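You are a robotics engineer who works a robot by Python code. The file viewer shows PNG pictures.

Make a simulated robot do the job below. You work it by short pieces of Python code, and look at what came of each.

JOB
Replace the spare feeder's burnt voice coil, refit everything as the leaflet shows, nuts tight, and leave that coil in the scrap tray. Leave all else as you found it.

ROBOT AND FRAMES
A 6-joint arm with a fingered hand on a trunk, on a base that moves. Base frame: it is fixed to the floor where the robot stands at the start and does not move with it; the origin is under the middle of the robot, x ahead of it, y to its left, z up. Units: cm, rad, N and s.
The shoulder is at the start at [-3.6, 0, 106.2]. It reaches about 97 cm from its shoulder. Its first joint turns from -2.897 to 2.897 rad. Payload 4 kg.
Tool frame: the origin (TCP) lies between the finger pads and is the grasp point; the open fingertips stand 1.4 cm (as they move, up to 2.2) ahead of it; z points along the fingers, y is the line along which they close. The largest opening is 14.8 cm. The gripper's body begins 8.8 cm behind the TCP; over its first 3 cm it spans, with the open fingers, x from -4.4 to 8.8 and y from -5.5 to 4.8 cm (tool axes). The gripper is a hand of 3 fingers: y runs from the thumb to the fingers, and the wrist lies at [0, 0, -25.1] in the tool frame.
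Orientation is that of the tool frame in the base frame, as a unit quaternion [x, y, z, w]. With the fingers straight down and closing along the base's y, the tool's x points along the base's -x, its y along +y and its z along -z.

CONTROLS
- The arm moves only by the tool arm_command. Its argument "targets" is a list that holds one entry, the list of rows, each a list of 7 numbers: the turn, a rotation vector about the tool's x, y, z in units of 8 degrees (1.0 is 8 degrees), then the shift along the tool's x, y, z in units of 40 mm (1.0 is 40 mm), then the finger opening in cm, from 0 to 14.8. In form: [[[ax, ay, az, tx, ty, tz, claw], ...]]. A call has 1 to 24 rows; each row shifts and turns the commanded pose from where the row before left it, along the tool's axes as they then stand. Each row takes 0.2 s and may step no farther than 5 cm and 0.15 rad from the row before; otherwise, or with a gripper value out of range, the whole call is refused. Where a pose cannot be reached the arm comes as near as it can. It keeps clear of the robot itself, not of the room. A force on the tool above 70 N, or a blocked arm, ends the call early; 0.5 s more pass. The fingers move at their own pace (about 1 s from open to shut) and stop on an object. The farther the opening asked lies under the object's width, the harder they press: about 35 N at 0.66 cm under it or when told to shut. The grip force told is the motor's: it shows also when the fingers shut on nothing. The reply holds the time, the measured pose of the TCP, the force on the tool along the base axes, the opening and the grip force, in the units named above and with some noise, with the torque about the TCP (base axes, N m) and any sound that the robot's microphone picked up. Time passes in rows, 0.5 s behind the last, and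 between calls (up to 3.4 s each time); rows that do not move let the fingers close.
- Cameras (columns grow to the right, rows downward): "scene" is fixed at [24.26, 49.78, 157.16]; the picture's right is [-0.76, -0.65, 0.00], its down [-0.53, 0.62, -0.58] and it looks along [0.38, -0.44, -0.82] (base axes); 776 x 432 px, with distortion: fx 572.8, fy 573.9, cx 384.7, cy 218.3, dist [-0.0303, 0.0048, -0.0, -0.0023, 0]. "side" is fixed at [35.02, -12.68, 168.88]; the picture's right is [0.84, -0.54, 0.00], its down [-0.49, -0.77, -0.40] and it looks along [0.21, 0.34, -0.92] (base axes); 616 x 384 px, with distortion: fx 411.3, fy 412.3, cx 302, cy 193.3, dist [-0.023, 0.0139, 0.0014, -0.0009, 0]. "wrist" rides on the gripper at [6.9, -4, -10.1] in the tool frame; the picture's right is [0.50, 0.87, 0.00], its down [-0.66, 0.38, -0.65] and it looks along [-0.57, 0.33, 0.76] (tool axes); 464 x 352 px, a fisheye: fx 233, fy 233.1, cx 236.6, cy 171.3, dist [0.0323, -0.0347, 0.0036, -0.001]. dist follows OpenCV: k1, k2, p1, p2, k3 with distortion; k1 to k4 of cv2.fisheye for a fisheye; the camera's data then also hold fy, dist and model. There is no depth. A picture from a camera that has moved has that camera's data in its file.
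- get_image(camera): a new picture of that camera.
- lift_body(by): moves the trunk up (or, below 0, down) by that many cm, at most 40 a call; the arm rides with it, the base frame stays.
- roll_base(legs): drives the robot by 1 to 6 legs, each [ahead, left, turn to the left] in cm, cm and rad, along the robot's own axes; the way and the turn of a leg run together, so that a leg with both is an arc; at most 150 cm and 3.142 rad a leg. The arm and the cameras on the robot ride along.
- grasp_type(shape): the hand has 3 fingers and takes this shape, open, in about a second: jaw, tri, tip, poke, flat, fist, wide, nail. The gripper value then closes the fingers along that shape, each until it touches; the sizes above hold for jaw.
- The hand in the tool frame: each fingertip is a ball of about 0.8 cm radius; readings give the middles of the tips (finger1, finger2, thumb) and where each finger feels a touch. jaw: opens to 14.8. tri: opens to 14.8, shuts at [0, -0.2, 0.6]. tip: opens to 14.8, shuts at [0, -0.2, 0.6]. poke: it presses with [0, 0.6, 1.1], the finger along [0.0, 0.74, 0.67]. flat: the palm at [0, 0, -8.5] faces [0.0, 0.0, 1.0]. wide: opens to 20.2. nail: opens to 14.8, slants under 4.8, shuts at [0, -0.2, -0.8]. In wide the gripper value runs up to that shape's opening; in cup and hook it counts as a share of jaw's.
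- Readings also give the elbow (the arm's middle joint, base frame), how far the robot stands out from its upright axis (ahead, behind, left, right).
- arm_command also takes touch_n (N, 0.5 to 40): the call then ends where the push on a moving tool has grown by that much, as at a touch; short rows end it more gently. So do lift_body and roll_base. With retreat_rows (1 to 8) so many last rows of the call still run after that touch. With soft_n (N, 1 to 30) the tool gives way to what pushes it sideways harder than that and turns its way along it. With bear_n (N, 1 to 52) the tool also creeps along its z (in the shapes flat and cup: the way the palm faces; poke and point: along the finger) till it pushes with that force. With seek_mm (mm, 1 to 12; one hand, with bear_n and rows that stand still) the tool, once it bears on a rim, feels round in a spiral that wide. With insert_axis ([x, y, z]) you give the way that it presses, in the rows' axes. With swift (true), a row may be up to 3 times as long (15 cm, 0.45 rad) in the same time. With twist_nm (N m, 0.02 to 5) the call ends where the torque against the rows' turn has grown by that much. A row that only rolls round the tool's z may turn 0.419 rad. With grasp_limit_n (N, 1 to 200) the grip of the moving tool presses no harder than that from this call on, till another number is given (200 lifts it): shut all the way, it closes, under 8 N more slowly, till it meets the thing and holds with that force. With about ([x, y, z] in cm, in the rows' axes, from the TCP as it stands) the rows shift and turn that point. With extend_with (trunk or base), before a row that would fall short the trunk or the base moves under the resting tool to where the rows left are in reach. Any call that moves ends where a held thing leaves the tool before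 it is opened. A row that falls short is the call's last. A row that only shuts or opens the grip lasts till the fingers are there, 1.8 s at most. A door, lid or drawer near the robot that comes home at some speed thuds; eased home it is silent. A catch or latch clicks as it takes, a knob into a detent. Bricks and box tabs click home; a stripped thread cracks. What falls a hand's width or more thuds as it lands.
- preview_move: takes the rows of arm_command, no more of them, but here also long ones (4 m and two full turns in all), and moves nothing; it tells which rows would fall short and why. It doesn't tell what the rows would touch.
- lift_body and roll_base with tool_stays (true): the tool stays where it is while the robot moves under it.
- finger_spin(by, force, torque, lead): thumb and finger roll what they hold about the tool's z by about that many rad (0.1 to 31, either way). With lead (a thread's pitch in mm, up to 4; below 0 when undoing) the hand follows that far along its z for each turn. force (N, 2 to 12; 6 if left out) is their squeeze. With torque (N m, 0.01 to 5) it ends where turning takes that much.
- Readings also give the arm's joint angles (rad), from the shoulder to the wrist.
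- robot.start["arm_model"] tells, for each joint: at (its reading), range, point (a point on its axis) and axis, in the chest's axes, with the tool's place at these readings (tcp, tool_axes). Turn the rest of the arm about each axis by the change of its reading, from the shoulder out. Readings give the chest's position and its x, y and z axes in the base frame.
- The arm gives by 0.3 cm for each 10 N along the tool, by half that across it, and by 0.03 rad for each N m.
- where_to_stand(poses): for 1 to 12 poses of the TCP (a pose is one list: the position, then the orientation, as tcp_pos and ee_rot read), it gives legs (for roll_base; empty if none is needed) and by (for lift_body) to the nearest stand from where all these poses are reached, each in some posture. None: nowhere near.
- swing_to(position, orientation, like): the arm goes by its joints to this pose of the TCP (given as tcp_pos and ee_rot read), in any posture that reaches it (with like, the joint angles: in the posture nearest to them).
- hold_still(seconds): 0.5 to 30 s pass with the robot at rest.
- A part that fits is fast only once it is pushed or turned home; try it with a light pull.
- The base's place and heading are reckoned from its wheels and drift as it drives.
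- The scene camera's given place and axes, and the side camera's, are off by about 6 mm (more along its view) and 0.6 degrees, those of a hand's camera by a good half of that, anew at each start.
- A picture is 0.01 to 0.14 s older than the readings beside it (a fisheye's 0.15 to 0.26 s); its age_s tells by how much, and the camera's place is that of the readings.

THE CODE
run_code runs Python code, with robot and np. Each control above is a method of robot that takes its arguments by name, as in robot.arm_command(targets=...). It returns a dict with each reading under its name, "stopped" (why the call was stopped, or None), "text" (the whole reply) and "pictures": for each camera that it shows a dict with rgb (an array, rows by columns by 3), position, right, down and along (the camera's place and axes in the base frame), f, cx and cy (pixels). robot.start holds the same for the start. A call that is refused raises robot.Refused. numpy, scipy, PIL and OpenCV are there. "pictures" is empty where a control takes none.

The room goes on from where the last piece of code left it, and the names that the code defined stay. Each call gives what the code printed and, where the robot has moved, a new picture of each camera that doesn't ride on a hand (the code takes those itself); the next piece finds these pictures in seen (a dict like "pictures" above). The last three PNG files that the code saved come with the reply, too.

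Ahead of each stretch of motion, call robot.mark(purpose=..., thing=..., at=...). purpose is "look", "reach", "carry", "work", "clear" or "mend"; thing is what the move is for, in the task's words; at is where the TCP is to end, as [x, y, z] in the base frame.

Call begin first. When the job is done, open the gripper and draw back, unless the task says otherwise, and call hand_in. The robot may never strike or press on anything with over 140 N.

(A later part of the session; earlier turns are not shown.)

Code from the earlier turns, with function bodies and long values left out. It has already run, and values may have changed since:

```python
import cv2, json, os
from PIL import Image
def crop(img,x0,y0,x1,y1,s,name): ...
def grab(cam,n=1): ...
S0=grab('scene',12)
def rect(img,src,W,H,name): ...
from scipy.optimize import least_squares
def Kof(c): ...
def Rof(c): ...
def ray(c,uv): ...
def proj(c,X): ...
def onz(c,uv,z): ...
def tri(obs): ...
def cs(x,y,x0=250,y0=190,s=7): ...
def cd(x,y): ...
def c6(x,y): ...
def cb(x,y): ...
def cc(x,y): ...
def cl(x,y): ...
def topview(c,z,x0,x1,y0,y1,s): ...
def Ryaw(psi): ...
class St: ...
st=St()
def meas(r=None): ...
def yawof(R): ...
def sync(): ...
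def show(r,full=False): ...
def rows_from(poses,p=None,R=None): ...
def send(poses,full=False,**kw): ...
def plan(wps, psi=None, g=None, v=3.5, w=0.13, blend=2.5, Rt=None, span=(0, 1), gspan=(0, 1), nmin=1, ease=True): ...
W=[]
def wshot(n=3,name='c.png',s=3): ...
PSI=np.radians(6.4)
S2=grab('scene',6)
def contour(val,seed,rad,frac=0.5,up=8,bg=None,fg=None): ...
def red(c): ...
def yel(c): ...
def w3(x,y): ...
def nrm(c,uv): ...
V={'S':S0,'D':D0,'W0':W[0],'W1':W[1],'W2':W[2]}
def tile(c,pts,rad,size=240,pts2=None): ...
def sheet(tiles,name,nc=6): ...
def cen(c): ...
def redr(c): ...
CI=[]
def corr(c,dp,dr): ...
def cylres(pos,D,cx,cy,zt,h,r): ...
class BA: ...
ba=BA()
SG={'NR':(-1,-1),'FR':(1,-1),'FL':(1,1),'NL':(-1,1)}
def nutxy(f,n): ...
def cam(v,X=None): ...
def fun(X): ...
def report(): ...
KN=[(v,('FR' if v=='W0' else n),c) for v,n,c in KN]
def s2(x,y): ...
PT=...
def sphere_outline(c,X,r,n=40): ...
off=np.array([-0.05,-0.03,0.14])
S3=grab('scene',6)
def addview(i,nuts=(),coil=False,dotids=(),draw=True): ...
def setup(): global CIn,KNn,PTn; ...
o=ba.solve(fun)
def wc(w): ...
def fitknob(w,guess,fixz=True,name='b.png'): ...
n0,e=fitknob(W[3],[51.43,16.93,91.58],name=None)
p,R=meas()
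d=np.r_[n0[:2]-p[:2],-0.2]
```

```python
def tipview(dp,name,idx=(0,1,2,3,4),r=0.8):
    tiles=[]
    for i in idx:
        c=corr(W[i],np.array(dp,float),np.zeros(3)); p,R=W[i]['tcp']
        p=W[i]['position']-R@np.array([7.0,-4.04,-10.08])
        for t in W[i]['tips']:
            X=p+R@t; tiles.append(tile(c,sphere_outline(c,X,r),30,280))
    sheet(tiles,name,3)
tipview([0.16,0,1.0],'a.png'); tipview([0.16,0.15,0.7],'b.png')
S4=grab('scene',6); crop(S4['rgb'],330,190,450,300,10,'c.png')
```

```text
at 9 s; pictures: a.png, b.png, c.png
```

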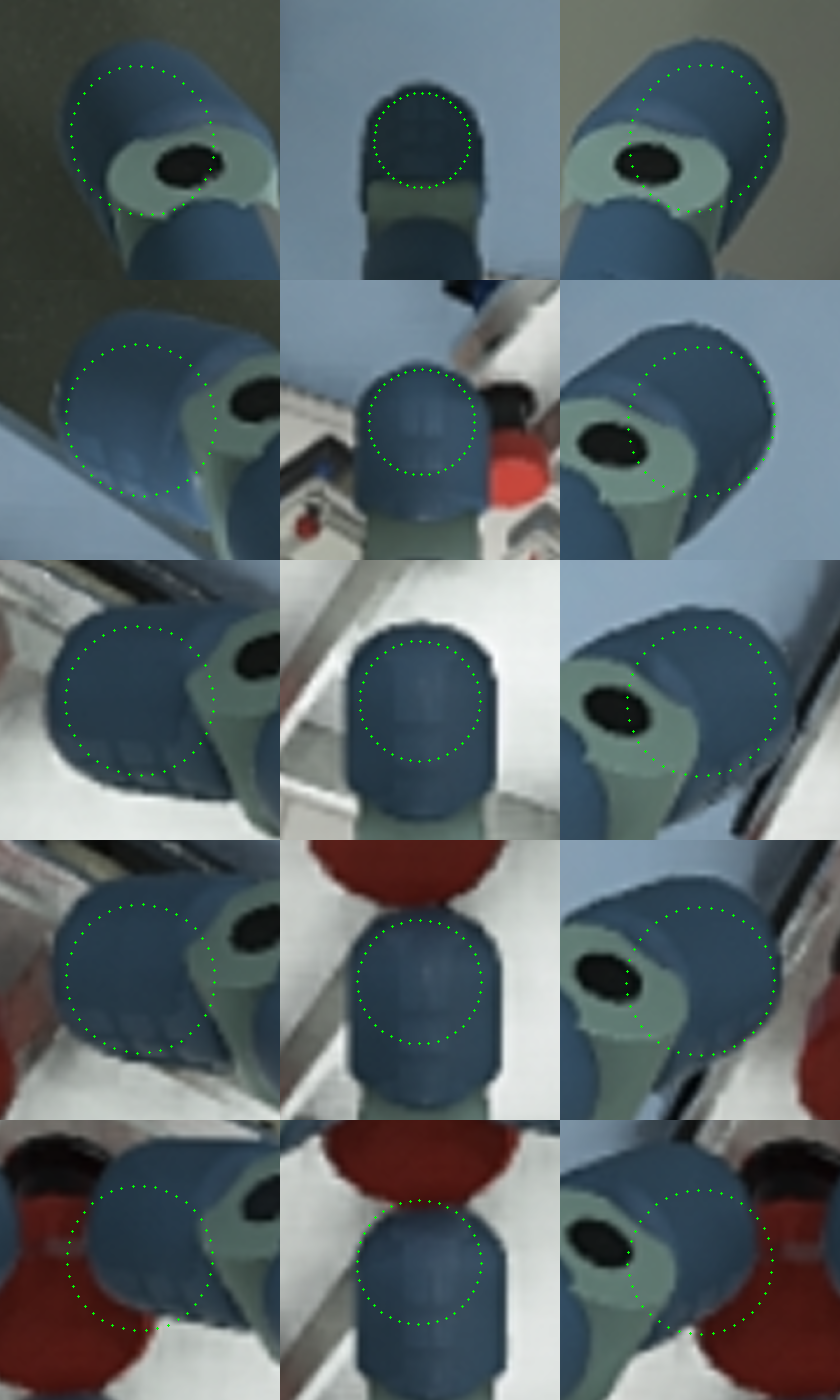

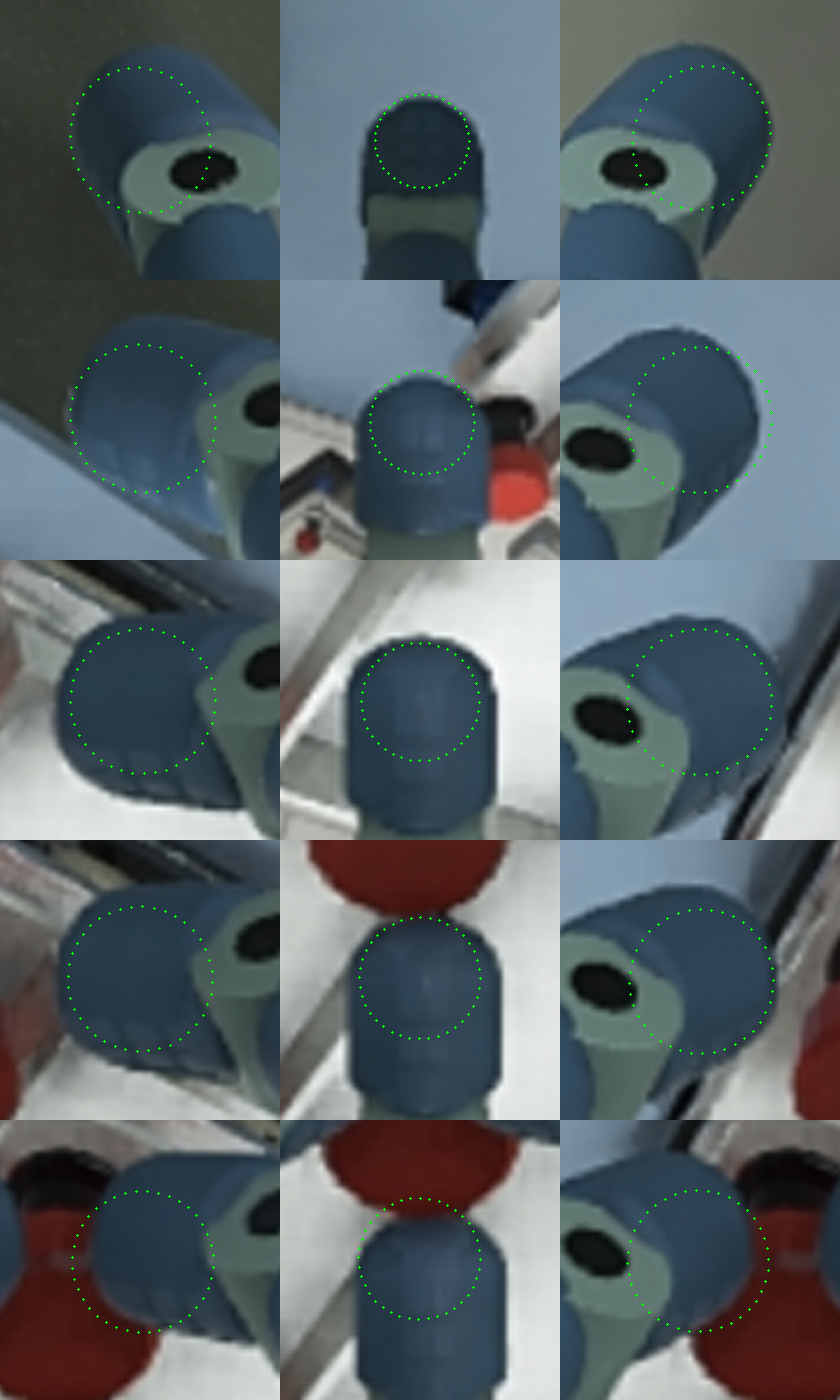

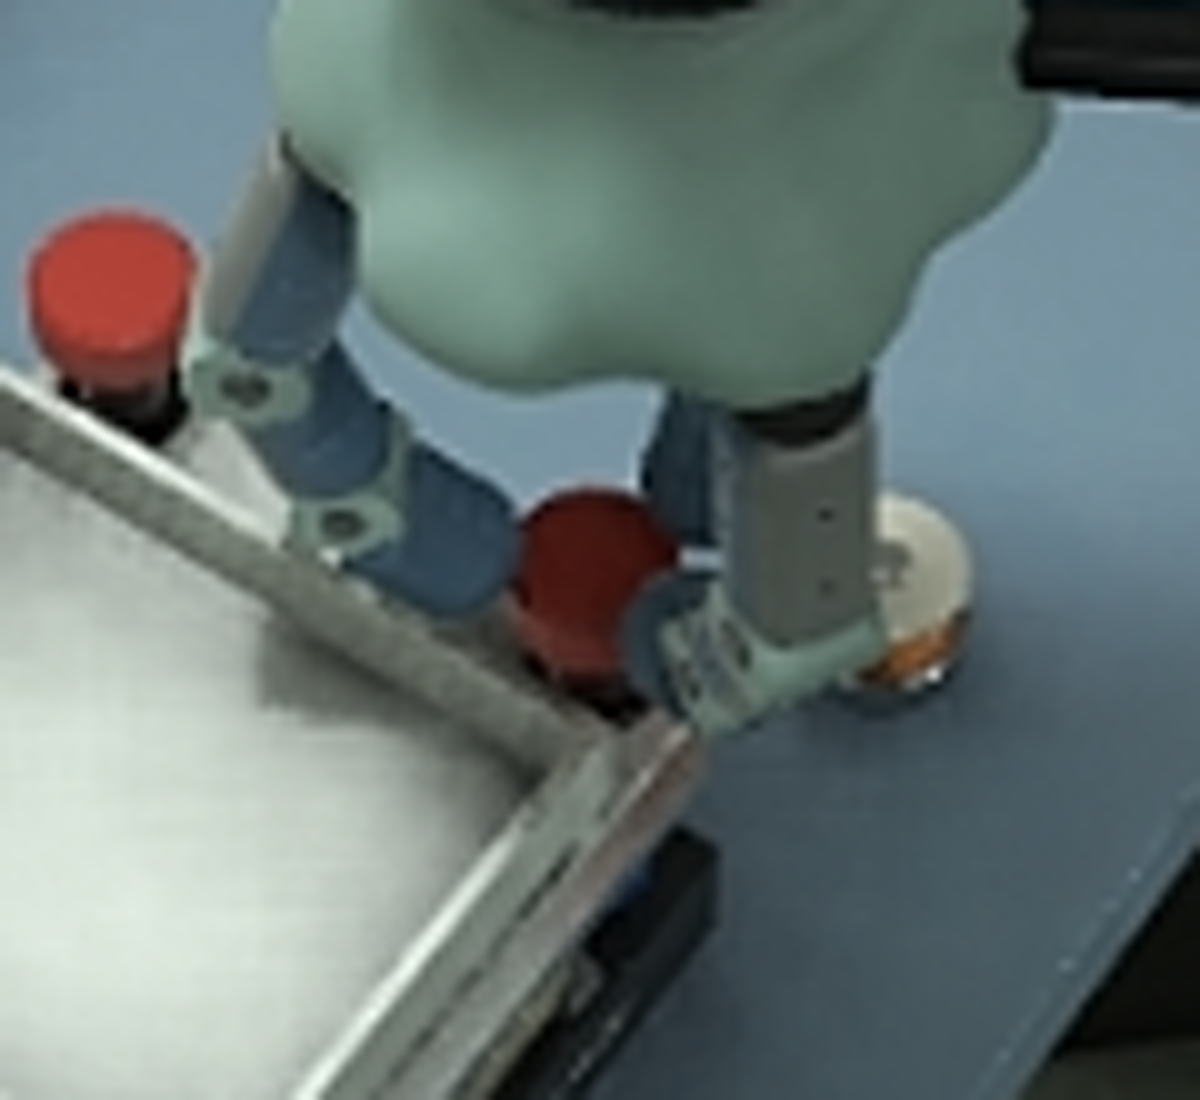

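```python
from scipy.ndimage import map_coordinates, gaussian_filter1d
def edge_along(img,p0,n,rng,step=0.1):
    t=np.arange(-rng,rng+1e-6,step); xy=p0[None]+t[:,None]*n[None]
    v=np.stack([map_coordinates(img[...,k],[xy[:,1],xy[:,0]],order=3 if False else 1,mode='nearest') for k in range(3)],1)
    g=np.linalg.norm(gaussian_filter1d(v,5,axis=0,order=1,mode='nearest'),axis=1); i=np.argmax(g)
    return xy[i],g[i]/step
CT=np.array([7.0,-4.04,-10.08])
def toolof(w): R=w['tcp'][1]; return w['position']-R@CT,R
TP=[];tiles=[]
dirs={0:(-115,-90,-65),1:(-160,-90,-20),2:(-175,-90,-5),3:(-178,-90,-2)}
for i in range(4):
    c=corr(W[i],np.array([0.16,0,1.0]),np.zeros(3)); p,R=toolof(W[i])
    for k,t in enumerate(W[i]['tips']):
        X=p+R@t; o_=sphere_outline(c,X,0.93,48); m=o_.mean(0); pts=[]
        for q in o_:
            n=(q-m)/np.linalg.norm(q-m); a=np.degrees(np.arctan2(n[1],n[0]))
            if abs((a-dirs[i][k]+180)%360-180)<62:
                e,g=edge_along(W[i]['f32'],q,n,2.8)
                if g>5: pts.append(e)
        if len(pts)>3: TP.append((i,X,nrm(W[i],np.array(pts)))); tiles.append(tile(c,np.array(pts),30,280))
sheet(tiles,'a.png',3)
ba.add('rho',[0.93],[0.1])
for j in range(len(TP)): ba.add('tp%d'%j,np.zeros(3),[0.05]*3)
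def tipres(X,C):
    out=[]
    for j,(i,T,d) in enumerate(TP):
        c=corr(W[i],X['W'][:3],X['W'][3:]); D=d@Rof(c); y=T+X['tp%d'%j]-c['position']
        out.append((np.linalg.norm(np.cross(D,y),axis=1)-X['rho'][0])/0.1)
    return out
def touchres(X,C):
    # nut centre in the tool frame of W4 from the three touches
    c=C['W4']; c0=corr(W[4],X['W'][:3],X['W'][3:]); p,R=toolof(W[4])
    q=p+R@np.array([-0.72,0.32,1.0]); qc=Rof(c0)@(q-c0['position']); qw=c['position']+Rof(c).T@qc
    return [(qw[:2]-nutxy(X['feed'],'NR'))/0.1,np.array([(qw[2]-X['feed'][5])/0.25])]
addview(4,['FR','FL'],True,[0,1])
ba.pr['W']=(np.zeros(6),np.array([.3,.3,.8,.005,.005,.005])); ba.pr['S']=(np.zeros(6),np.array([.6,.6,1.4,.01,.01,.01])); ba.pr['D']=ba.pr['S']
EXTRA=[tipres,touchres]; setup(); o=ba.solve(fun); print(o.cost); report()
for n in ba.x: 
    if not n.startswith('tp'): print(n,ba.x[n],ba.sd[n])
for n in SG: print(n,nutxy(ba.x['feed'],n))
print(touchres(ba.x,{v:cam(v) for v in V}))
```

```text
158.44003469228343
S FR rms 0.31 | S NR rms 0.34 | S FL rms 0.34 | S NL rms 0.47 | D FR rms 0.24 | D NR rms 0.48 | D FL rms 0.41 | D NL rms 0.29 | W0 FR rms 0.31 | W1 NR rms 0.42 | W1 NL rms 0.46 | W1 FL rms 0.43 | W2 NR rms 0.46 | W2 FR rms 0.45 | W2 FL rms 0.36 | W3 NR rms 0.53 | W3 FR rms 0.46 | W3 FL rms 0.34 | W4 FR rms 0.37 | W4 FL rms 0.34 | S coil rms 0.10 | W1 coil rms 0.33 | W2 coil rms 0.49 | W3 coil rms 1.48 | W4 coil rms 1.17 | 
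D leafBR [-0.7  0.1] | W1 L1near [0.8 0.2] | W0 coil [0. 1.] | W1 S1far [-0.4  1.4] | W1 rimNL [-0.8  0.4] | 
S [ 0.29  -0.36   0.752 -0.003 -0.012 -0.014] [0.314 0.235 0.425 0.003 0.004 0.003]
D [-0.001 -0.252  1.701 -0.005 -0.002  0.005] [0.363 0.326 0.426 0.004 0.004 0.003]
W [ 0.178  0.045  1.16   0.003 -0.001  0.003] [0.039 0.042 0.063 0.002 0.003 0.002]
feed [55.382 23.807  0.118  4.144  6.068 90.874  1.147  1.078] [0.082 0.092 0.003 0.027 0.037 0.096 0.01  0.026]
coil [52.147 10.341 82.401] [0.073 0.057 0.132]
coilr [1.317] [0.01]
nW0 [ 0.024  0.046 -0.007 -0.003  0.007  0.001] [0.06  0.064 0.059 0.002 0.003 0.003]
nW1 [-0.135 -0.184 -0.088  0.005 -0.006  0.   ] [0.073 0.083 0.064 0.003 0.002 0.002]
nW2 [-0.079 -0.005  0.001  0.002 -0.001  0.001] [0.05  0.046 0.041 0.002 0.002 0.002]
scr2 [ 66.301 -13.296  82.027] [0.223 0.208 0.303]
S1far [65.023 53.424 80.735] [0.23  0.28  0.337]
dot1 [73.739  7.408 82.218] [0.186 0.092 0.158]
L1near [47.966 37.247 80.966] [0.126 0.176 0.238]
leafBL [68.302 46.133 80.444] [0.241 0.24  0.35 ]
dot2 [72.9   14.656 82.225] [0.171 0.092 0.146]
leafBR [73.117  5.222 80.364] [0.234 0.119 0.244]
scr1 [ 58.534 -12.387  82.191] [0.186 0.203 0.298]
dot0 [76.218  7.697 86.501] [0.196 0.096 0.141]
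S1near [60.988 52.921 80.919] [0.223 0.273 0.378]
L2far [54.774 46.986 80.942] [0.18  0.232 0.347]
leafTR [ 87.628   6.902 106.101] [0.311 0.164 0.212]
dot3 [75.353 14.935 86.542] [0.183 0.098 0.134]
L1far [55.782 38.158 81.046] [0.163 0.184 0.309]
scr4 [ 57.732 -20.139  82.161] [0.198 0.245 0.318]
scr3 [ 65.466 -20.917  82.052] [0.238 0.252 0.328]
rimFL [60.13  29.107 89.549] [0.198 0.239 0.226]
rimNL [49.348 27.821 89.769] [0.097 0.124 0.152]
rimFR [61.197 19.909 89.678] [0.165 0.118 0.211]
rimNR [50.619 18.535 89.497] [0.134 0.14  0.288]
nW3 [ 0.104  0.109  0.004 -0.001  0.001 -0.   ] [0.052 0.051 0.041 0.002 0.002 0.002]
rho [0.99] [0.019]
nW4 [ 0.069 -0.021  0.087 -0.002  0.     0.   ] [0.051 0.048 0.045 0.002 0.002 0.002]
NR [51.978 17.295]
FR [60.209 18.268]
FL [58.785 30.319]
NL [50.554 29.346]
[array([ 1.316, -0.501]), array([-0.02])]
at 9 s; pictures: a.png, b.png
```

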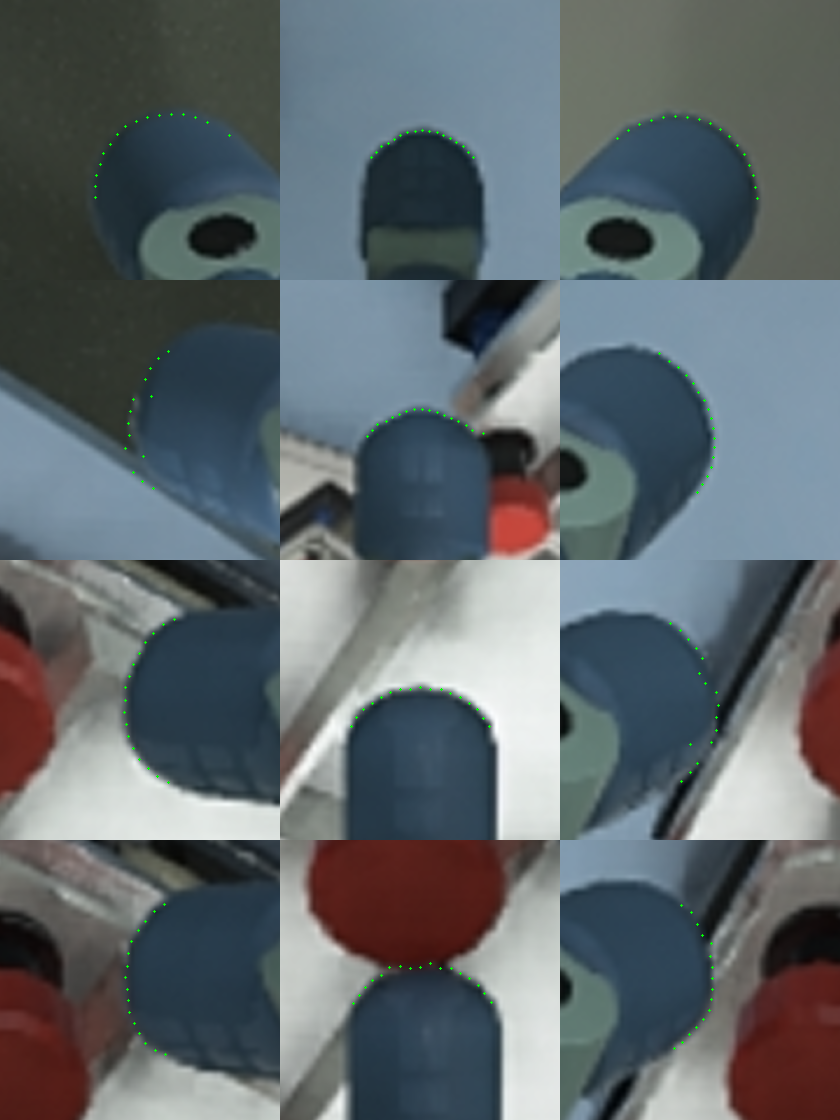

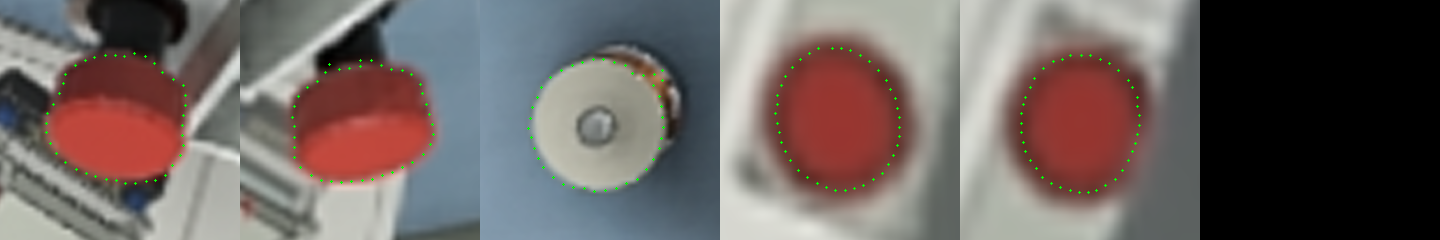

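```python
robot.mark(purpose='mend',thing='near right nut',at=[52.06,17.26,91.2])
tg=np.array([52.06,17.26,91.22])-np.array([-0.05,0.0,0.1])
p0=st.p.copy()
poses=[(p0+[0,0,0.05],Ryaw(PSI),3.3),(p0+[0.3,0.2,0.05],Ryaw(PSI),3.3),(np.r_[tg[:2],p0[2]],Ryaw(PSI),3.3),(tg+[0,0,0.3],Ryaw(PSI),3.3),(tg,Ryaw(PSI),3.3)]
r=send(poses,full=True,touch_n=4)
w=wshot(6)
n0,e=fitknob(w,[52.0,17.28,90.87],name='b.png'); print(n0,e,'tool',toolof(w)[0])
```

```text
t 10.2 p [52.02 17.36 91.17] yaw 6.9 z [-0.002, -0.0, -1.0] F [-0.4, -0.9, -0.5] M [0.02, -0.03, -0.03] gap 3.32 gf 0.1 stop None ["joints allow a turn about the tool's z of: [4.363, -1.571]"]
  tips [[2.17, 1.24, 0.64], [-2.15, 1.21, 0.66], [-0.06, -2.43, 0.64]] j [-0.316, 0.548, 0.0, 1.436, -0.065, 0.995, -1.342]
W 5 [ 45.66  12.55 101.22]
[51.929 17.301 90.87 ] 0.04709424881916063 tool [52.105 17.398 91.127]
at 10 s; pictures: scene, side, c.png, b.png
```

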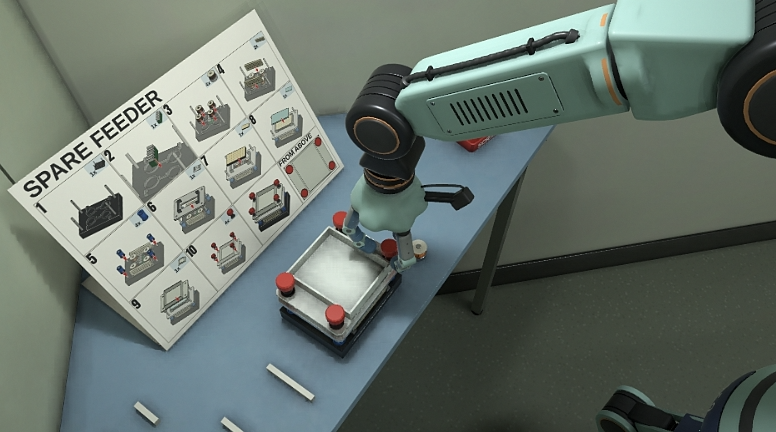

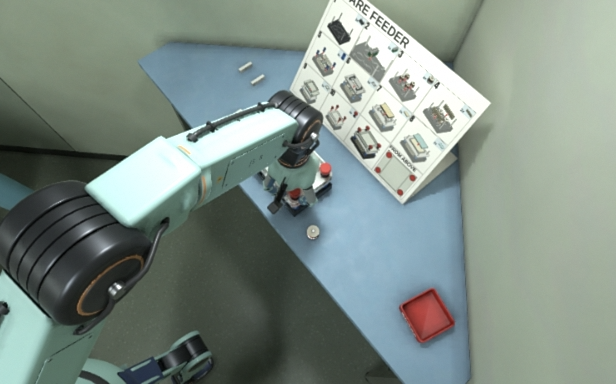

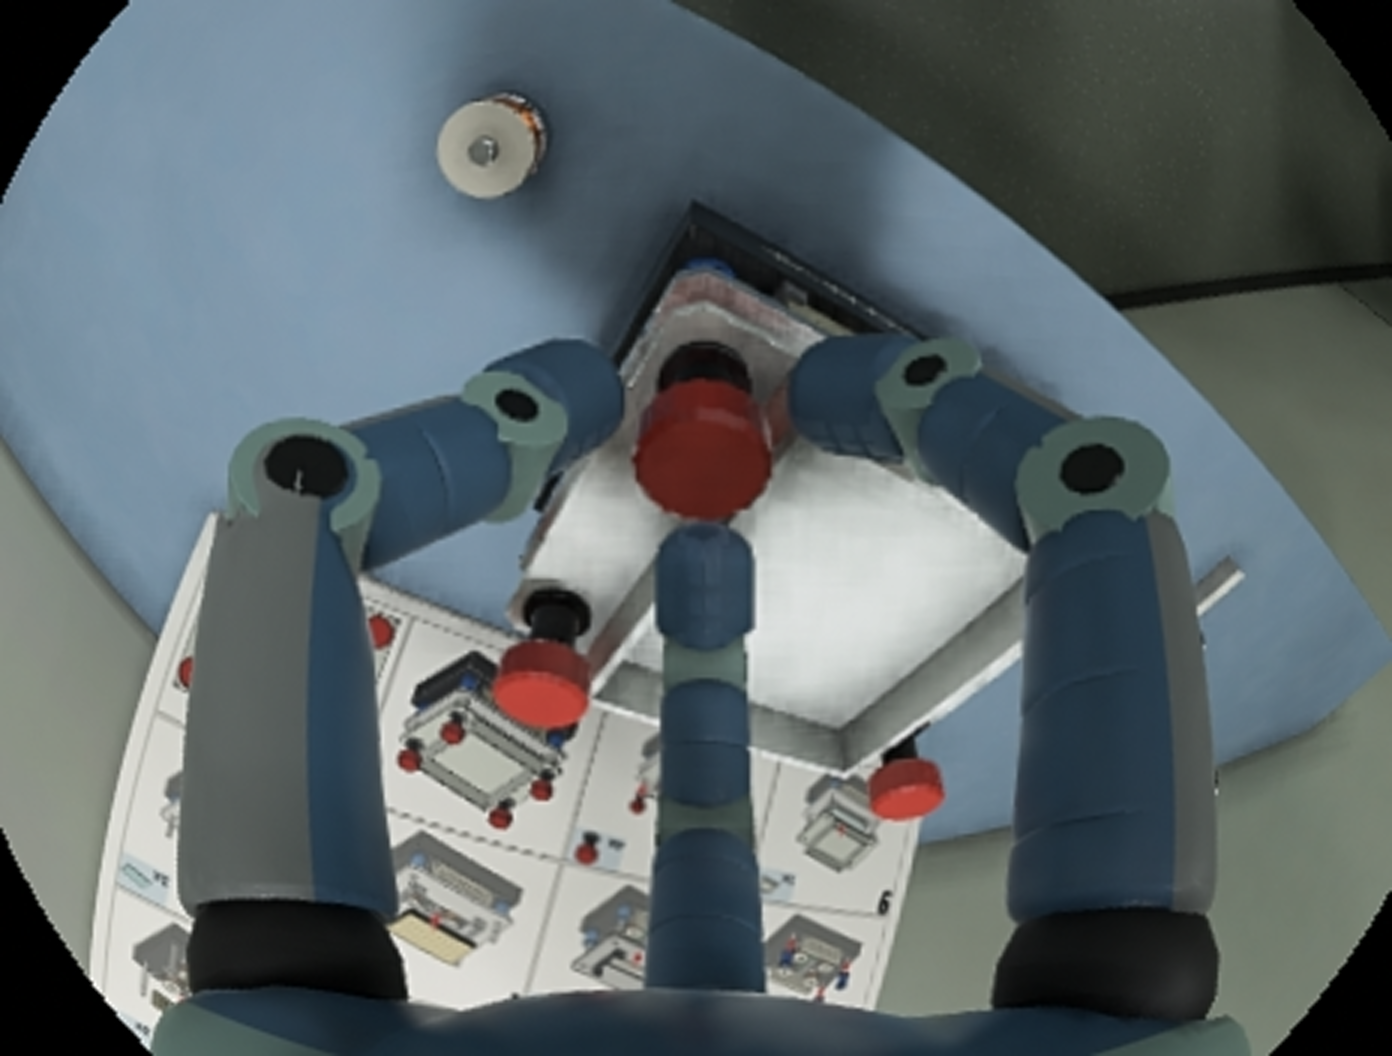

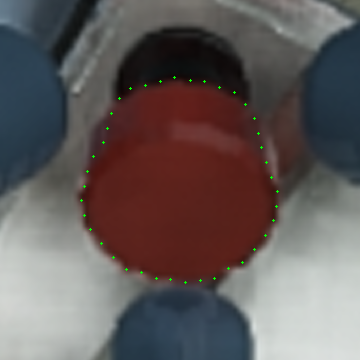

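```python
robot.mark(purpose='work',thing='near right nut',at=[52.0,17.3,91.3])
q=st.p+np.array([-0.06,-0.08,0])
r=send([(q,st.R,2.9),(q,st.R,2.0)],full=True,grasp_limit_n=30)
w=wshot(3,'a.png')
r=robot.finger_spin(by=-6.28,force=10,lead=-1.0); st.last=r; sync(); show(r,True)
w=wshot(6)
```

```text
t 11.4 p [51.99 17.33 91.21] yaw 6.9 z [-0.002, -0.0, -1.0] F [0.7, 1.6, -1.2] M [-0.01, -0.02, 0.02] gap 2.78 gf 25.2 stop None ['touch: [[1.12, 0.6, 0.34], [-0.98, 0.62, 0.45], [0.03, -1.29, 0.42]]', "joints allow a turn about the tool's z of: [4.363, -1.571]"]
  tips [[1.53, 0.85, 0.32], [-1.41, 0.86, 0.44], [0.0, -1.83, 0.47]] j [-0.314, 0.548, 0.0, 1.44, -0.065, 0.991, -1.344]
W 6 [ 45.63  12.48 101.19]
t 43.5 p [52.   17.23 91.11] yaw 6.3 z [-0.004, -0.0, -1.0] F [0.0, -0.3, 0.4] M [0.04, 0.02, -0.01] gap 3.93 gf 0.0 stop None ['mean force: [0.02, -0.04, -0.23]', 'fingers rolled: -6.283', 'strokes: 3']
  tips [[2.41, 1.36, 0.66], [-2.36, 1.37, 0.52], [0.01, -2.77, 0.62]] j [-0.314, 0.546, 0.0, 1.438, -0.063, 0.993, -1.335]
W 7 [ 45.65  12.51 101.39]
at 44 s; pictures: scene, side, a.png, c.png
```

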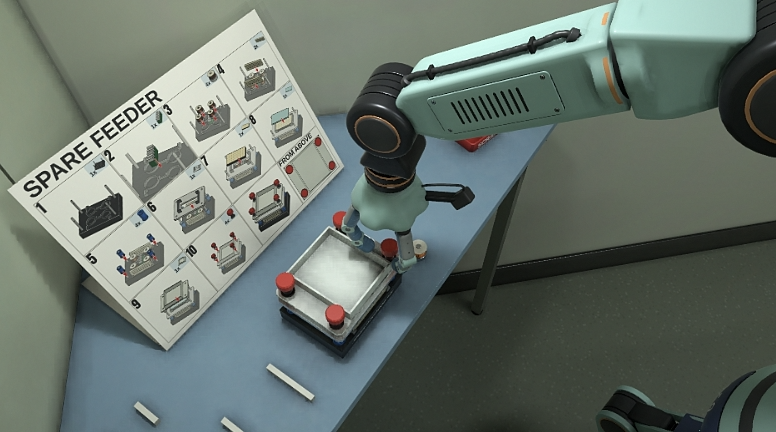

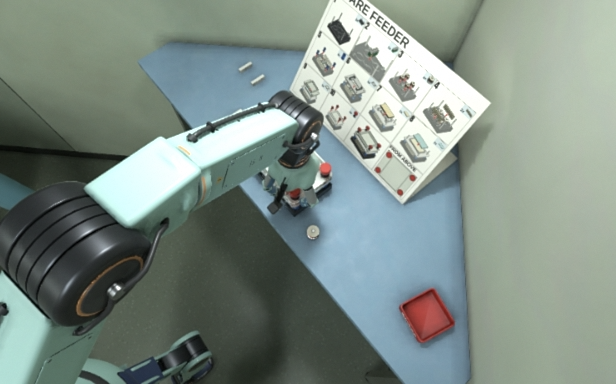

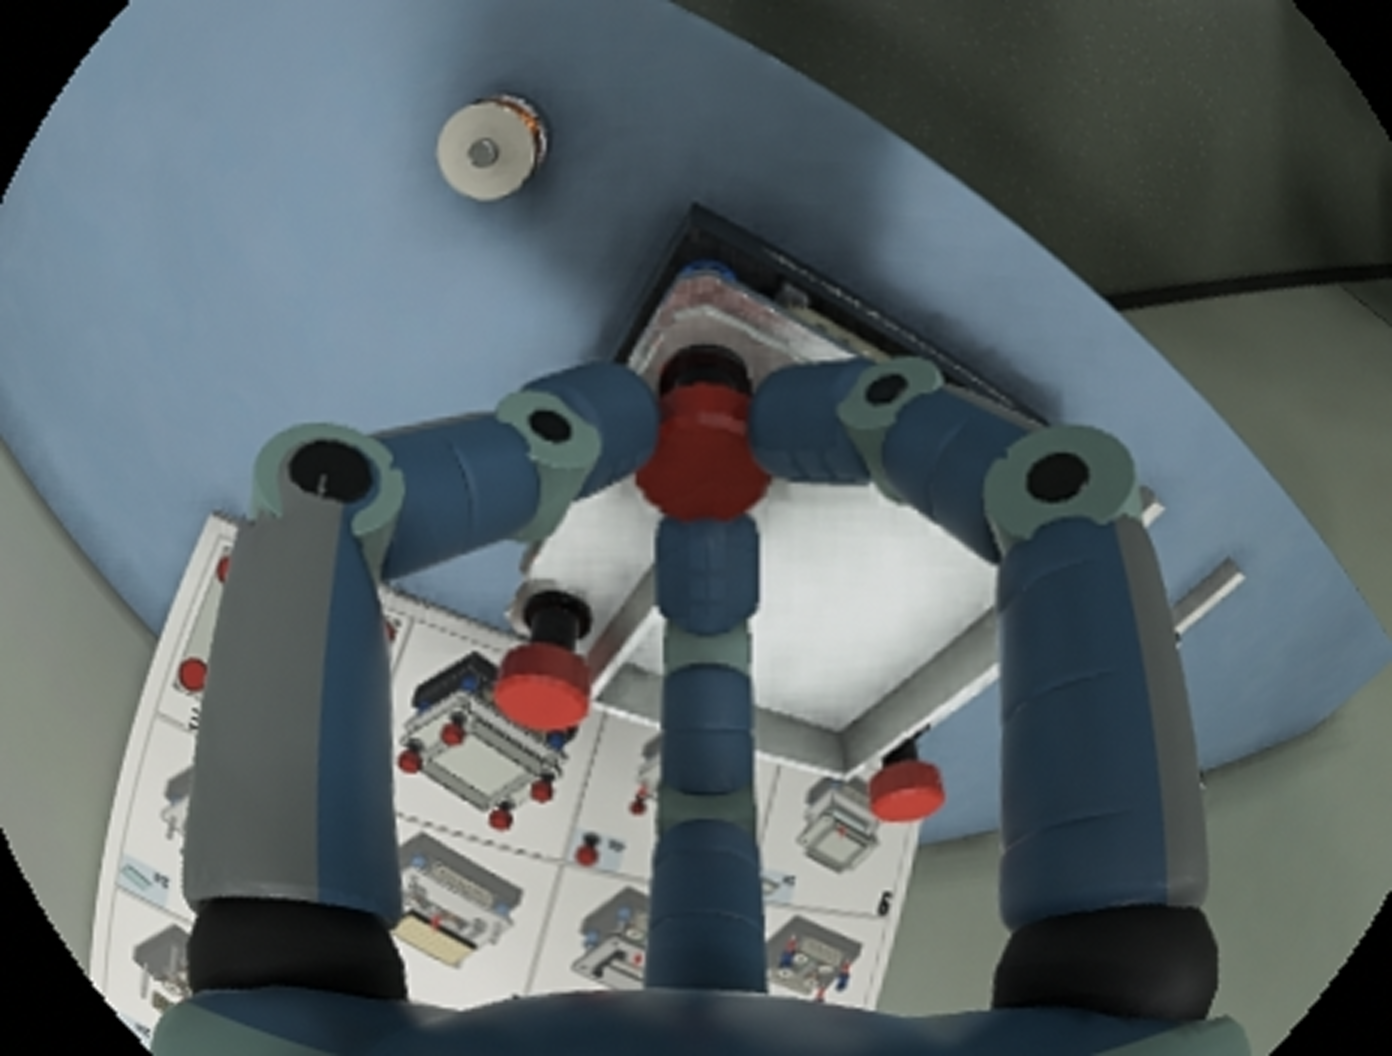

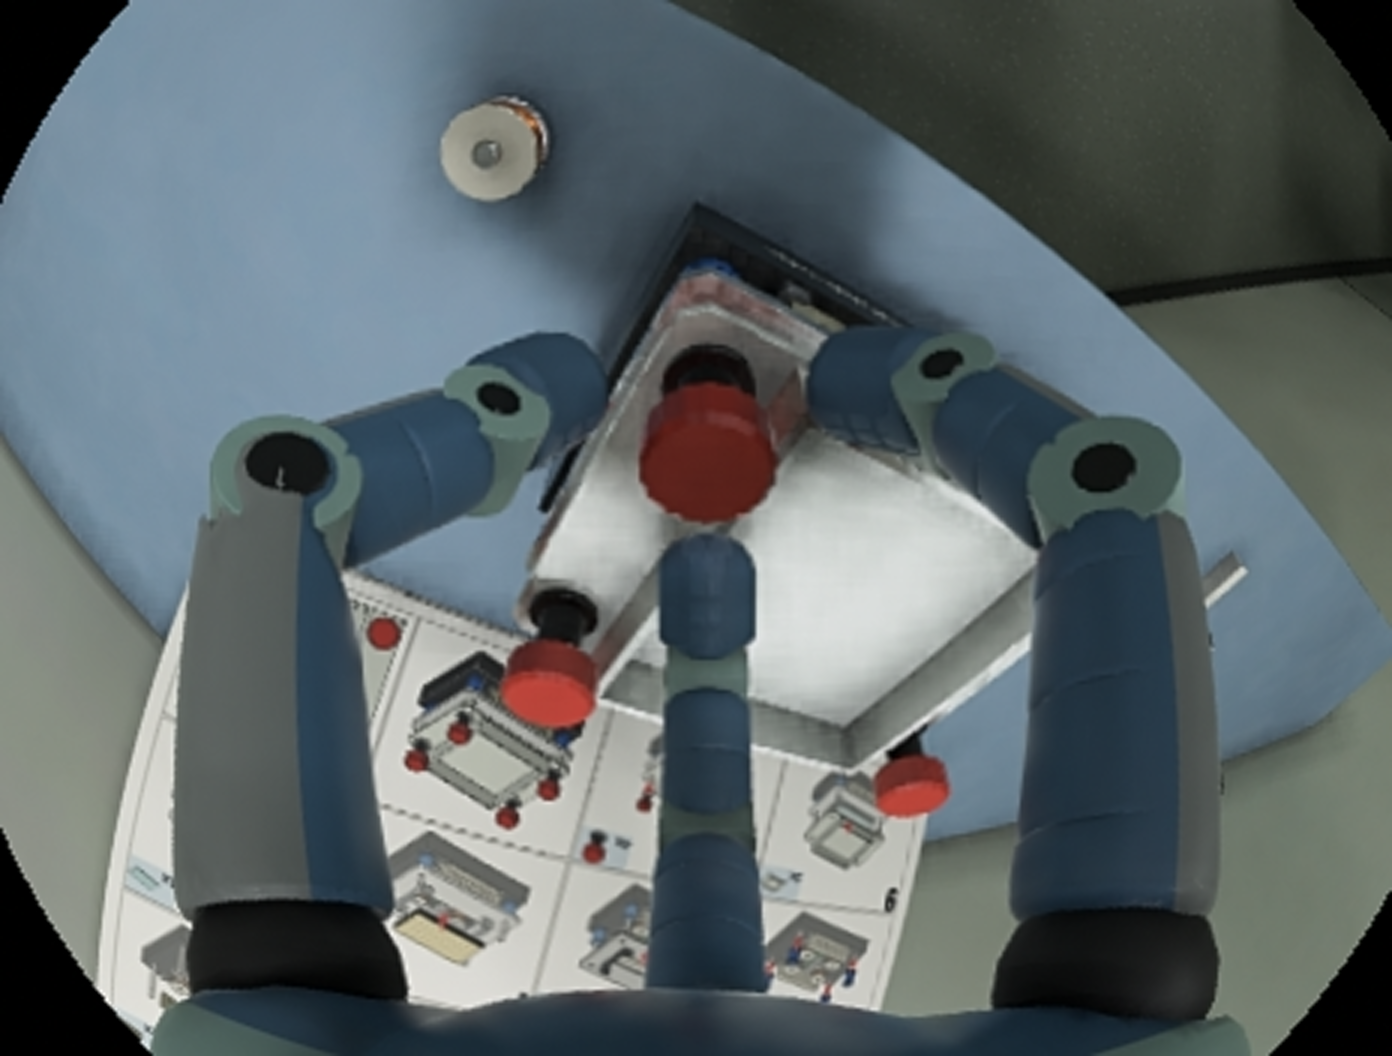

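```python
S7=grab('scene',8)
def knob_in(c_raw,v,guess):
    cv=corr(c_raw,ba.x[v][:3],ba.x[v][3:]); f=ba.x['feed']; X=np.array(guess,float)
    c=contour(redr(c_raw),proj(cv,X-[0,0,.3]),16,bg=0,frac=0.55); D=ray(cv,c)
    o=least_squares(lambda x:cylres(cv['position'],D,X[0],X[1],x[0],f[7],f[6]),X[2:],loss='soft_l1',f_scale=0.03); return o.x
g=[*nutxy(ba.x['feed'],'NR'),90.87]
print([knob_in(s,'S',g) for s in (S0,S2,S7)])
t=[cv2.resize(s['rgb'][228:272,368:412],None,fx=14,fy=14,interpolation=cv2.INTER_CUBIC) for s in (S0,S7)]
t2=[cv2.resize(s['rgb'][95:185,190:280],(616,616),interpolation=cv2.INTER_CUBIC) for s in (W[5],W[7])]
Image.fromarray(np.vstack([np.hstack(t),np.hstack(t2)])).save('a.png')
for i in (5,7): print(fitknob(W[i],g,name=None),fitknob(W[i],[*nutxy(ba.x['feed'],'FR'),90.87],name=None),toolof(W[i])[0])
```

```text
[array([90.898]), array([90.809]), array([91.02])]
(array([51.928, 17.302, 90.87 ]), np.float64(0.04697169396758288)) (array([60.118, 18.299, 90.87 ]), np.float64(0.0368122266516596)) [52.105 17.398 91.127]
(array([52.095, 17.373, 90.87 ]), np.float64(0.032279135534671474)) (array([60.29 , 18.351, 90.87 ]), np.float64(0.03976740959563092)) [52.124 17.292 91.283]
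at 44 s; pictures: a.png
```

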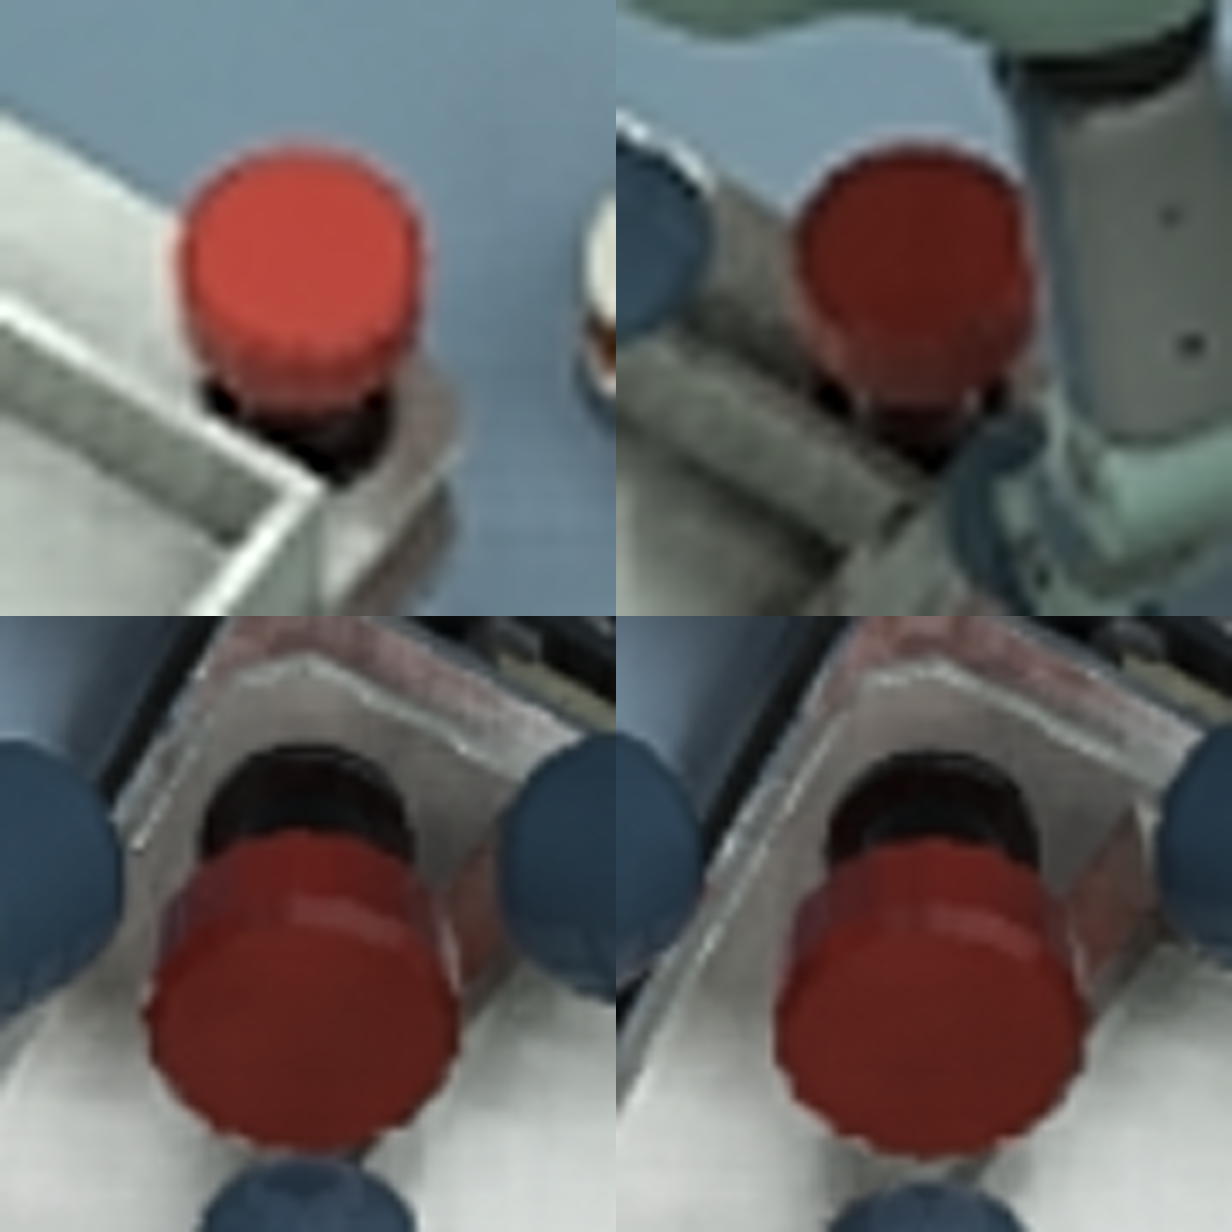

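```python
def shift(a,b,x0,y0,x1,y1):
    A=cv2.cvtColor(a['f32'],cv2.COLOR_RGB2GRAY); B=cv2.cvtColor(b['f32'],cv2.COLOR_RGB2GRAY)
    yy,xx=np.mgrid[y0:y1,x0:x1]; T=A[y0:y1,x0:x1]; T=(T-T.mean())/T.std()
    def f(d):
        U=map_coordinates(B,[yy+d[1],xx+d[0]],order=3); return ((U-U.mean())/U.std()-T).ravel()
    best=min(((np.sum(f([i,j])**2),i,j) for i in range(-3,4) for j in range(-3,4)))
    o=least_squares(f,[best[1]+.01,best[2]+.01]); return o.x.round(2),round(float(np.sqrt((o.fun**2).mean())),2)
for n,b in dict(basecorner=(222,60,242,78),platecorner=(222,95,250,109),collar=(217,110,252,124),knobfar=(212,160,258,174),FRnut=(160,195,200,245),rimFL=(265,235,295,258),coil=(140,25,190,70)).items(): print(n,shift(W[5],W[7],*b))
print(shift(S2,S7,380,234,396,246),shift(S3,S7,382,234,396,246),shift(S2,S3,382,234,396,246))
```

```text
basecorner (array([0.83, 0.27]), 0.13)
platecorner (array([1.65, 0.45]), 0.54)
collar (array([1.58, 1.  ]), 0.16)
knobfar (array([1.22, 0.69]), 0.19)
FRnut (array([2.26, 0.04]), 0.16)
rimFL (array([ 1.7 , -0.83]), 0.19)
coil (array([0.92, 1.06]), 0.26)
(array([-0.11, -0.42]), 0.22) (array([-0.02, -0.42]), 0.18) (array([0.04, 0.01]), 0.03)
at 44 s; pictures: none, as the robot has not moved
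```

```python
import time
t0=time.time()
robot.mark(purpose='work',thing='near right nut',at=[52.0,17.3,91.7])
r=robot.finger_spin(by=-31,force=8,lead=-1.0); st.last=r; sync(); show(r,True)
print(time.time()-t0)
w=wshot(4)
```

```text
t 115.0 p [52.11 17.3  91.37] yaw 76.4 z [-0.003, -0.005, -1.0] F [0.5, 0.5, -0.4] M [-0.01, -0.02, -0.01] gap 2.93 gf 0.0 stop None ['mean force: [-0.14, 0.05, -0.3]', 'fingers rolled: -16.93', 'strokes: 6']
  tips [[2.05, 1.23, 0.59], [-2.05, 1.01, 0.61], [-0.03, -2.39, 0.56]] j [-0.318, 0.546, 0.0, 1.429, -0.068, 1.009, -2.553]
76.35503053665161
W 8 [ 54.2    9.62 101.55]
at 115 s; pictures: scene, side, c.png
```

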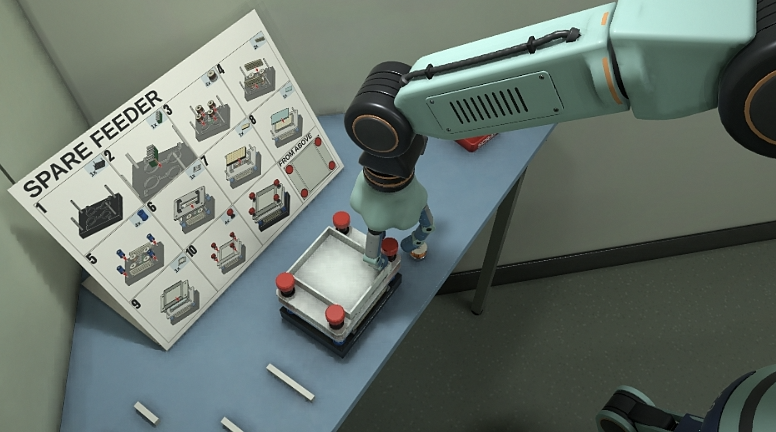

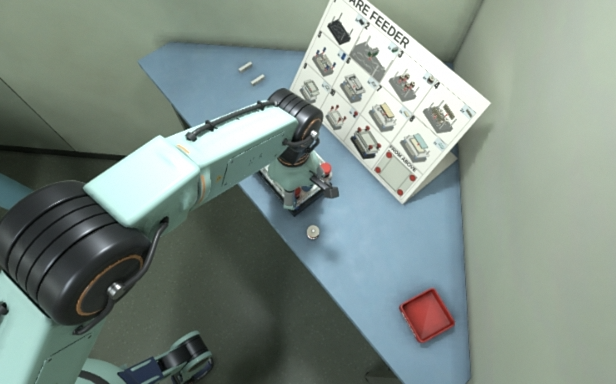

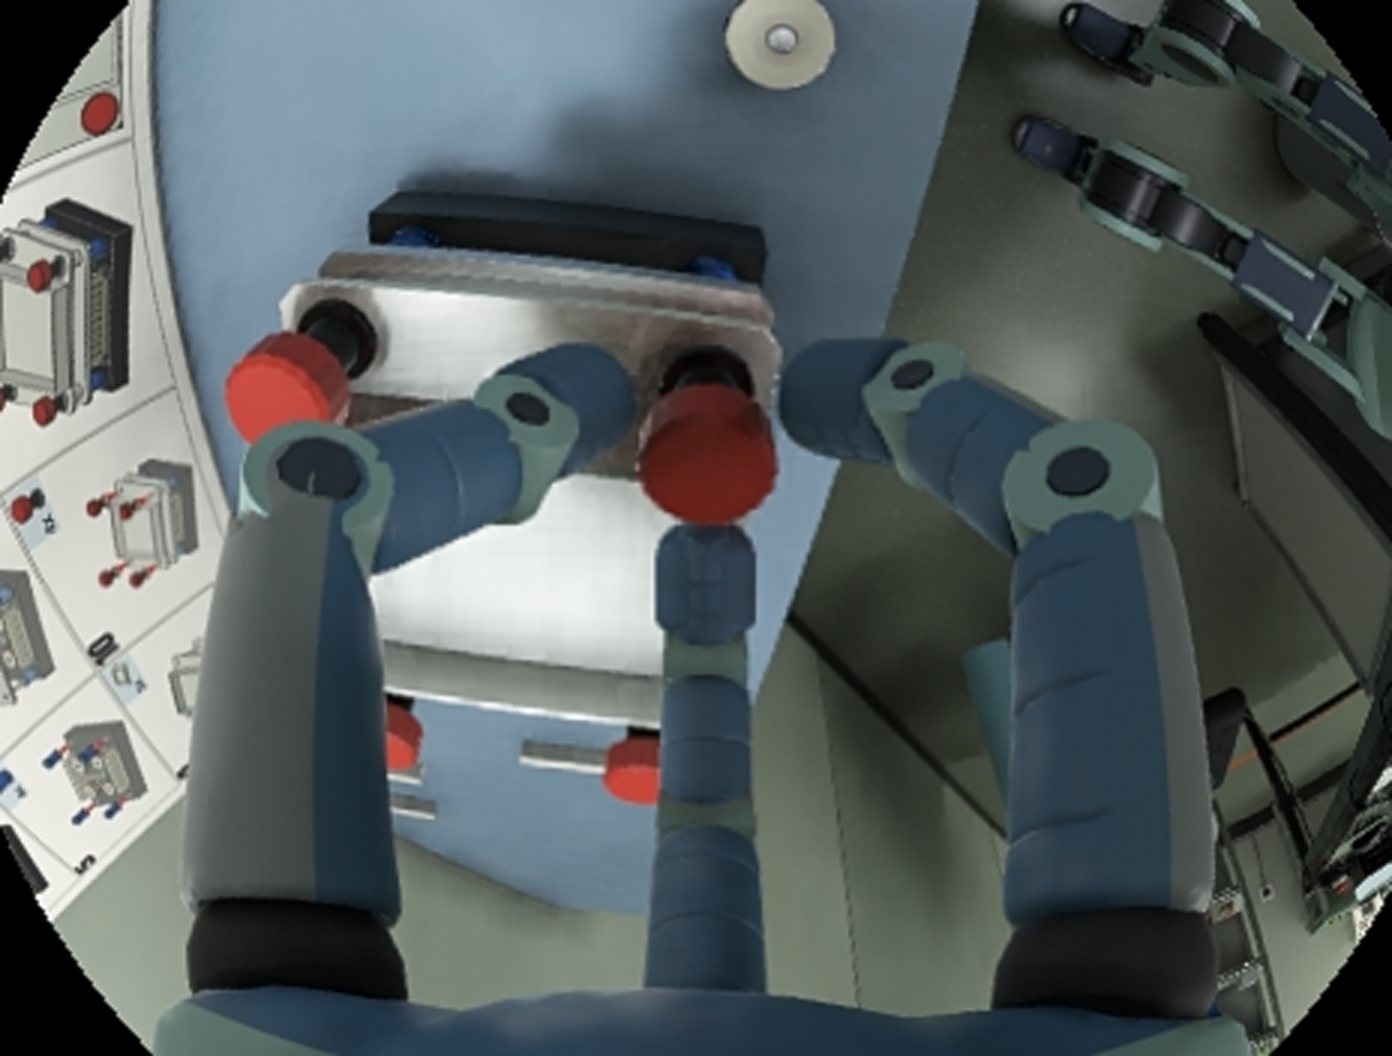

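```python
print(r['text'])
S8=grab('scene',8); print(shift(S2,S8,384,232,398,246))
r=robot.finger_spin(by=-31,force=8,lead=-1.0); st.last=r; sync(); show(r,True)
w=wshot(4)
```

```text
time_s: 115.0
tcp_pos: [52.11, 17.3, 91.37]
ee_rot: [-0.618, 0.786, -0.001, -0.003]
ft_force: [0.5, 0.5, -0.4]
mean force: [-0.14, 0.05, -0.3]
moment: [-0.01, -0.02, -0.01]
finger_gap: 2.93
grasp_force: 0.0
shape: tip
fingertips: [[2.05, 1.23, 0.59], [-2.05, 1.01, 0.61], [-0.03, -2.39, 0.56]]
joint angles: [-0.318, 0.546, 0.0, 1.429, -0.068, 1.009, -2.553]
elbow: [22.94, 6.92, 132.01]
trunk travel left (down, up): [-21.4, 10.3]
robot x, y, heading: [0.01, 0.22, 0.007]
stands out: [58.7, 30.5, 35.2, 26.0]
chest position: [-6.54, -0.03, 106.76]
chest axes: [[0.9848, 0.0, -0.1735], [0.0, 1.0, 0.0], [0.1735, 0.0, 0.9848]]
fingers rolled: -16.93
strokes: 6
(array([ 0.79, -1.2 ]), 0.42)
t 132.0 p [52.11 17.27 92.01] yaw 76.5 z [-0.002, -0.007, -1.0] F [0.4, 0.2, 0.2] M [-0.03, -0.01, -0.02] gap 1.81 gf 5.3 stop it has come off its thread and is still held ['touch: [[1.07, 0.71, 0.59], [-1.05, 0.78, 0.6], [-0.03, -1.13, 0.64]]', 'fingers rolled: -3.142', 'strokes: 2', 'stopped: it has come off its thread and is still held']
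  tips [[1.65, 0.96, 0.56], [-1.59, 1.04, 0.73], [-0.04, -1.61, 0.64]] j [-0.316, 0.541, 0.0, 1.428, -0.07, 1.014, -2.557]
W 9 [ 54.33   9.66 102.02]
at 132 s; pictures: scene, side, c.png
```

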